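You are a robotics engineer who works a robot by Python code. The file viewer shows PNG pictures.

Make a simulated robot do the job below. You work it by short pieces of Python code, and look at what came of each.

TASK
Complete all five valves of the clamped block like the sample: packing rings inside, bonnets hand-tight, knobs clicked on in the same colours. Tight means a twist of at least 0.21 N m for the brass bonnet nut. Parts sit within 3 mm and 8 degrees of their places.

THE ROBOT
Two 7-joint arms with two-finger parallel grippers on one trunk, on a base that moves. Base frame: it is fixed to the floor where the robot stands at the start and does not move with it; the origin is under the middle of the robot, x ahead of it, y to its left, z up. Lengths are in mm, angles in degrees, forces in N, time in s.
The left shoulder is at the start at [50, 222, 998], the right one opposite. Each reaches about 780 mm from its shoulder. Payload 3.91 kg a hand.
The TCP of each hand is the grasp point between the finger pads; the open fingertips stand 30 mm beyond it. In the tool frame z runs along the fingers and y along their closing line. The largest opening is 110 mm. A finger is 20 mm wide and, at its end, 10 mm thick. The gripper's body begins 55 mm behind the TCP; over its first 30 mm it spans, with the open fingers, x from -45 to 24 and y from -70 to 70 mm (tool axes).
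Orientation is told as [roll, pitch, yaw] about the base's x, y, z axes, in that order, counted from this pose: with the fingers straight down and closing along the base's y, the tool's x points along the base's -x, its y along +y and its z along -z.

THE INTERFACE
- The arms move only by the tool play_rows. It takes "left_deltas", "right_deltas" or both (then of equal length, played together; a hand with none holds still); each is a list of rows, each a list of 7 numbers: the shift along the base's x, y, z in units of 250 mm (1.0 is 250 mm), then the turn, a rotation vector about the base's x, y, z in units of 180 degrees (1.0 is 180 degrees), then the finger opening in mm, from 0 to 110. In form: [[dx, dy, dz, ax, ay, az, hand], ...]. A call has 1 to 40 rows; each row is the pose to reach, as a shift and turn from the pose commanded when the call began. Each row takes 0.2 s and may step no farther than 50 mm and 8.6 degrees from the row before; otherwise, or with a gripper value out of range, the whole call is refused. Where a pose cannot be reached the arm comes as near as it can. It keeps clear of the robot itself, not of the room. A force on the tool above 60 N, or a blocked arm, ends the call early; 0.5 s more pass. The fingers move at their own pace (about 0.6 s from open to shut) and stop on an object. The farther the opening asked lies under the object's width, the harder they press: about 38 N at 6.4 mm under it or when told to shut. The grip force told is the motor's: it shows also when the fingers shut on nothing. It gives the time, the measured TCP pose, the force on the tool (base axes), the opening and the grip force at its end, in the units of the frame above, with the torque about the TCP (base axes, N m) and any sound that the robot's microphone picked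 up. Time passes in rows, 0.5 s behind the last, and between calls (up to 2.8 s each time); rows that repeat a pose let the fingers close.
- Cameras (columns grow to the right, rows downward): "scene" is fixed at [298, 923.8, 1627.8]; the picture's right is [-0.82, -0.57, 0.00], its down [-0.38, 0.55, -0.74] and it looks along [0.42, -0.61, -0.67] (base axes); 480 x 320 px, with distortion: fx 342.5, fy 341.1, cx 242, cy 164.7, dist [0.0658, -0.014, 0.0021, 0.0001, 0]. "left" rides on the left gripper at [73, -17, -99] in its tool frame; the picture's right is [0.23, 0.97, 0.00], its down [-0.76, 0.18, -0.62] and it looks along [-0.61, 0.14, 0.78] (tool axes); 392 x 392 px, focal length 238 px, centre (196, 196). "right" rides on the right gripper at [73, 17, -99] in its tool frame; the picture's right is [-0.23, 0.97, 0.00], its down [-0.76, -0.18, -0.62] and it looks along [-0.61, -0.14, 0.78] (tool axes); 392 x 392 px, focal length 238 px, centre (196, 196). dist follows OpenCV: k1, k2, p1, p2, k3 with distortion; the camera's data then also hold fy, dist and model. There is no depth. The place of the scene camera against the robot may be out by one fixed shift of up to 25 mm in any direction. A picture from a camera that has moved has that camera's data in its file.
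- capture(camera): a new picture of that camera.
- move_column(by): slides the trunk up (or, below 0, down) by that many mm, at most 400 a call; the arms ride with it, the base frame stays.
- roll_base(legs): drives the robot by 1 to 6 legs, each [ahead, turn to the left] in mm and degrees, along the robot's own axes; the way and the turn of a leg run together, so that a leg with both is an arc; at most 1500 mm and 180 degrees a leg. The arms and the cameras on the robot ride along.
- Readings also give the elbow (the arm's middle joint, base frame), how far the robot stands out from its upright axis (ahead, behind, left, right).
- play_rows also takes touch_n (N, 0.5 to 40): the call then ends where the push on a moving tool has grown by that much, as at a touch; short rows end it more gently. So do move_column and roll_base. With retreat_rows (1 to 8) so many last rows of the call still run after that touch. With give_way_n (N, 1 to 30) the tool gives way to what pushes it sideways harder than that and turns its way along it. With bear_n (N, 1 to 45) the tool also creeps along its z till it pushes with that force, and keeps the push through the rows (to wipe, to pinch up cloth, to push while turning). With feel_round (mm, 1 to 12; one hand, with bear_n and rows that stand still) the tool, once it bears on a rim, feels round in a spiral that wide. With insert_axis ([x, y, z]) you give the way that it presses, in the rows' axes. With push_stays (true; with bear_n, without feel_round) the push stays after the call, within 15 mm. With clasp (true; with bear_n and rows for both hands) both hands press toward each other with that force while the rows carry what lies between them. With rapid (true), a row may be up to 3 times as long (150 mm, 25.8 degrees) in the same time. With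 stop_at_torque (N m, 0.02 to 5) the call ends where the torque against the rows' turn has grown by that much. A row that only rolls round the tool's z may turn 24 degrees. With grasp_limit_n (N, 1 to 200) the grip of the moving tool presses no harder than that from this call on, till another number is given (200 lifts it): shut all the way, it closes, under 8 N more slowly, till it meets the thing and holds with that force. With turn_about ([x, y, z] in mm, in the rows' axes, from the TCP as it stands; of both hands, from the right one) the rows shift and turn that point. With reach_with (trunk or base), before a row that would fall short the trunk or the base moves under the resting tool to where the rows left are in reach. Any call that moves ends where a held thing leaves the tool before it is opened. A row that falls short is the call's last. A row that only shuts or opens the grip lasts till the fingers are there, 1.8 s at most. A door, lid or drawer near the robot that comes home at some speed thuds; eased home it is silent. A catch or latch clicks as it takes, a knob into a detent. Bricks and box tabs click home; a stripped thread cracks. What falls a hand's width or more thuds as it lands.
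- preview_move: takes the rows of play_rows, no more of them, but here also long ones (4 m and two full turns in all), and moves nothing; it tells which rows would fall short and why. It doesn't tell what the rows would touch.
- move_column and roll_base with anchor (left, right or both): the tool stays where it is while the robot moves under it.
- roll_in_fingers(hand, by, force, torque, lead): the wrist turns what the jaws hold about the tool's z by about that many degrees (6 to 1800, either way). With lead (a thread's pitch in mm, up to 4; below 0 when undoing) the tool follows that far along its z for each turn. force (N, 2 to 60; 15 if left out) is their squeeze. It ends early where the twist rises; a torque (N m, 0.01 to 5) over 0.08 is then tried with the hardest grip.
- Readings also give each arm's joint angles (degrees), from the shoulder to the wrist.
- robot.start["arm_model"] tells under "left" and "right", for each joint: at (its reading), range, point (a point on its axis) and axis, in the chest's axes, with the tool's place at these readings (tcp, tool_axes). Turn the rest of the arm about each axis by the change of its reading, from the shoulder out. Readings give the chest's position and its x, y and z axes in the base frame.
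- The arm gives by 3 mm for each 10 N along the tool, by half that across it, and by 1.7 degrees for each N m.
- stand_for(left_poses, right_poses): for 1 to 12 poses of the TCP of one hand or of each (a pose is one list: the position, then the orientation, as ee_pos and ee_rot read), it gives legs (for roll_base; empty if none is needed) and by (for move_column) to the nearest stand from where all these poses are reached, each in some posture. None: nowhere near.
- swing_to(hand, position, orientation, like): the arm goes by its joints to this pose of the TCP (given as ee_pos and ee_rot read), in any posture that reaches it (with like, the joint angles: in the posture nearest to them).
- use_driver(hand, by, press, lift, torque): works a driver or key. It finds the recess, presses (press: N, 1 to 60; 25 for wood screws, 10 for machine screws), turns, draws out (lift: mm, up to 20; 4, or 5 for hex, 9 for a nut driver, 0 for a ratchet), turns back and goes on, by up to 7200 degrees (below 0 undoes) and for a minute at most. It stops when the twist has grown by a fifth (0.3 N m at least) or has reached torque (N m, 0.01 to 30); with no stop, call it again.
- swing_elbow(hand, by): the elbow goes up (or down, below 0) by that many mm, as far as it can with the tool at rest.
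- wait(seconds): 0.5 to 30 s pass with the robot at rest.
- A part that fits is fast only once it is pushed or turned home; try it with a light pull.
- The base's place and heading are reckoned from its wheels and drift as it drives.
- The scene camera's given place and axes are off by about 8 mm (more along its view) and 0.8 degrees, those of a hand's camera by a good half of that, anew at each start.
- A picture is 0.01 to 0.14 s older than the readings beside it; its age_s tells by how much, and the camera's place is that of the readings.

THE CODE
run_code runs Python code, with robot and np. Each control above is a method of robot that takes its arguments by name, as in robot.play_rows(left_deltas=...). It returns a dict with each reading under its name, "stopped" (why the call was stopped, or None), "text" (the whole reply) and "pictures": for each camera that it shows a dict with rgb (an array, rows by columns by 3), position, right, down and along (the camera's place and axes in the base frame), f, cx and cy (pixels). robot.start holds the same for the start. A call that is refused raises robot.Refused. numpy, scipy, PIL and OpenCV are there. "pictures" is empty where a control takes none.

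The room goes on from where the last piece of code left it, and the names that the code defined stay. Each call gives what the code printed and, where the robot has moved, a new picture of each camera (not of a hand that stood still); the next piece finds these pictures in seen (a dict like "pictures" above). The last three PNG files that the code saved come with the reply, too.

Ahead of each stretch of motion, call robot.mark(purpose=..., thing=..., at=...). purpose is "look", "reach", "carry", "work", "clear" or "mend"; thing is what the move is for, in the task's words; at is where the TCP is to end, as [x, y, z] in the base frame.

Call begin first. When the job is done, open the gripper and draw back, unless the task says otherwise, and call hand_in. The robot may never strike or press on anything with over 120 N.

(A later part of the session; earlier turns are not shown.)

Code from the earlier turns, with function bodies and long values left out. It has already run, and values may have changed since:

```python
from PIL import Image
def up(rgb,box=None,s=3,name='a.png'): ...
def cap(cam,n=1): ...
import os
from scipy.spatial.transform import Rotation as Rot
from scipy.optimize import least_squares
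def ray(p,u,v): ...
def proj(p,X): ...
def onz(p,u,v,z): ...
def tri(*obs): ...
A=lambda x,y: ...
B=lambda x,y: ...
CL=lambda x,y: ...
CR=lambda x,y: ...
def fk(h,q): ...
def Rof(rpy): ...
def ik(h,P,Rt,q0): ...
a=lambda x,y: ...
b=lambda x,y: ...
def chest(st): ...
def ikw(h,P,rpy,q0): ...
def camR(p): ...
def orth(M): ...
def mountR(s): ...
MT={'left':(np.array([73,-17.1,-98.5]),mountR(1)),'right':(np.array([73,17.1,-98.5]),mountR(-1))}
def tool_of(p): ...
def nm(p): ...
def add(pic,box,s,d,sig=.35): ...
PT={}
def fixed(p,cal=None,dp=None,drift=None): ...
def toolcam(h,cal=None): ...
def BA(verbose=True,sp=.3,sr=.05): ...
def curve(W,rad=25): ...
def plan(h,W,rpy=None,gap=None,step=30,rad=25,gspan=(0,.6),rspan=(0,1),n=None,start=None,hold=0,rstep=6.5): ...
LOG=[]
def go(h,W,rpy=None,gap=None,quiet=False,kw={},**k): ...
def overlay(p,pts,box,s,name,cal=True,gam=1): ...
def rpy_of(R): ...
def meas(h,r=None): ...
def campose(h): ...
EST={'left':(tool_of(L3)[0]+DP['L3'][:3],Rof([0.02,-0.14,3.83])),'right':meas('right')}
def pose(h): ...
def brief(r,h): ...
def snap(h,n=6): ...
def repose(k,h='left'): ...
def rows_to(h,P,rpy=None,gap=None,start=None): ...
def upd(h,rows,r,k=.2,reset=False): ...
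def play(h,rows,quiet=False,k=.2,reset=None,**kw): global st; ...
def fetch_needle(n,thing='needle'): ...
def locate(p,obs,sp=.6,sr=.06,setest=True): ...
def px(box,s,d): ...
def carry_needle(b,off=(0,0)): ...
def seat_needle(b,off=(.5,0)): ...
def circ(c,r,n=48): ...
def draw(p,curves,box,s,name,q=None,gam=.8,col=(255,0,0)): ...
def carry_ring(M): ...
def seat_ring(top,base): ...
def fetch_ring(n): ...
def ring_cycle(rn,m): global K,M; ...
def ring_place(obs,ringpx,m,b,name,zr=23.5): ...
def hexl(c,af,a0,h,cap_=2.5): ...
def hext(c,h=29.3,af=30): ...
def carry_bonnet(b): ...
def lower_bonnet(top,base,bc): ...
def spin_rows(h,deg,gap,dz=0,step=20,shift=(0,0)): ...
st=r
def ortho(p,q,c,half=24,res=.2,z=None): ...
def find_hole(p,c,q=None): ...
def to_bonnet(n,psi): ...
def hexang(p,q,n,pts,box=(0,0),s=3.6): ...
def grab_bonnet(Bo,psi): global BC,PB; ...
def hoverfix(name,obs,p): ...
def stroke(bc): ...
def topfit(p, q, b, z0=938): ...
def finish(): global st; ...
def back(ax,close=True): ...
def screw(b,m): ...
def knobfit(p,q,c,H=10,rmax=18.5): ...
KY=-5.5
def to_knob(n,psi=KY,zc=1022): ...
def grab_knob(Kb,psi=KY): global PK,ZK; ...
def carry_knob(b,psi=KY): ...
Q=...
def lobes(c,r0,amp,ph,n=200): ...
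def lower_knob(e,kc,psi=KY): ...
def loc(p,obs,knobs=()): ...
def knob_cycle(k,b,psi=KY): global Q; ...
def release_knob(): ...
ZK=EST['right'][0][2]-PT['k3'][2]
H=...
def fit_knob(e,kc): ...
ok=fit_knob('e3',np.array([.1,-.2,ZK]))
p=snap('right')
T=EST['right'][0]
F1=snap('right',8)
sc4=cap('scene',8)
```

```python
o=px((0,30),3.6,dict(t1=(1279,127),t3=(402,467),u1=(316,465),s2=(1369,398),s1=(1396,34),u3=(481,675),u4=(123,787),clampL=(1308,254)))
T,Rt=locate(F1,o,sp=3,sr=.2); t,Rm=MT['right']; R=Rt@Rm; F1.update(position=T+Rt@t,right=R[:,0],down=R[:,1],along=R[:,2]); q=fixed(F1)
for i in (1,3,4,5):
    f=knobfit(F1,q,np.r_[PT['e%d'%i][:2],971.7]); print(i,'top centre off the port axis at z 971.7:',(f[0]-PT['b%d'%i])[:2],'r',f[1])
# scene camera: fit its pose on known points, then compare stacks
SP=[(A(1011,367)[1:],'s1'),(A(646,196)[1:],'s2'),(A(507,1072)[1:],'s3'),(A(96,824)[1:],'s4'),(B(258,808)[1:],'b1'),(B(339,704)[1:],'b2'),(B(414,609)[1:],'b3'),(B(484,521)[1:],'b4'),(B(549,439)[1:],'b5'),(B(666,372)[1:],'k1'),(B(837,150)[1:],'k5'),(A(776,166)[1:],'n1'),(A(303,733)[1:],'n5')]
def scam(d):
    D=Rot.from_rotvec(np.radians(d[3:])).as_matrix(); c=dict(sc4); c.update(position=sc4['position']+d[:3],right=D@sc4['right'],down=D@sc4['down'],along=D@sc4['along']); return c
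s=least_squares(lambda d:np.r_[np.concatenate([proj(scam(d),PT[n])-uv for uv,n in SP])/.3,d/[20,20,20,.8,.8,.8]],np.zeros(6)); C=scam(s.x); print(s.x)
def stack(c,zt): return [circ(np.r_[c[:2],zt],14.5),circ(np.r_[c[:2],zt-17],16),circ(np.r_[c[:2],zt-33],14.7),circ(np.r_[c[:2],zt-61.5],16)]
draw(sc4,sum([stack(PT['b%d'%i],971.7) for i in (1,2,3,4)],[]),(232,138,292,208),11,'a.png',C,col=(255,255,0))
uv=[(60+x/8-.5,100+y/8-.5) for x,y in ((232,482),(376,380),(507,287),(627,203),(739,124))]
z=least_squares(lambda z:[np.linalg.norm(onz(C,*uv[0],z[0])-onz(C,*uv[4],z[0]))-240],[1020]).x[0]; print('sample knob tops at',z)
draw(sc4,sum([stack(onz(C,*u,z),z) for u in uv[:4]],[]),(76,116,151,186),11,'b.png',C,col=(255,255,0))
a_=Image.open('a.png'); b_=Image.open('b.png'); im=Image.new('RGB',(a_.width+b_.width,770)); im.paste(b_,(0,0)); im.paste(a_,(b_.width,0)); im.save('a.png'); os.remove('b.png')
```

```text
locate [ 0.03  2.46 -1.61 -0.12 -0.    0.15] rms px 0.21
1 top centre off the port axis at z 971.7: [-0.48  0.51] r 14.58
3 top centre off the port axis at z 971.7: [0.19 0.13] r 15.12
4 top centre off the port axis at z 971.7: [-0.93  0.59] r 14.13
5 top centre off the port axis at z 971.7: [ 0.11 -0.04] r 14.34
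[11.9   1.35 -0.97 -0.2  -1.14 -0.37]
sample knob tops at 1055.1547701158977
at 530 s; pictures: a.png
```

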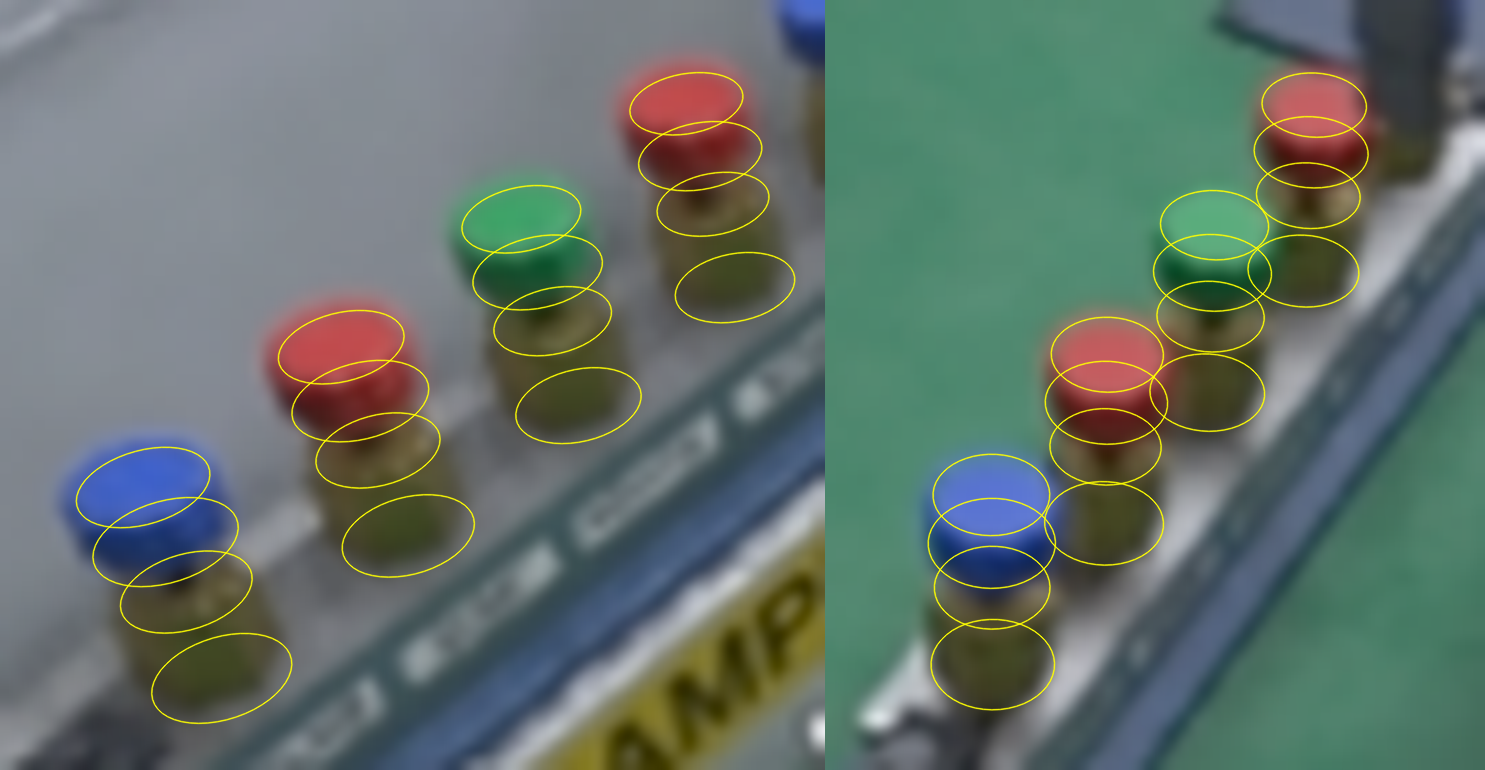

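Request:
hand_in()

```text
Handed in.
```

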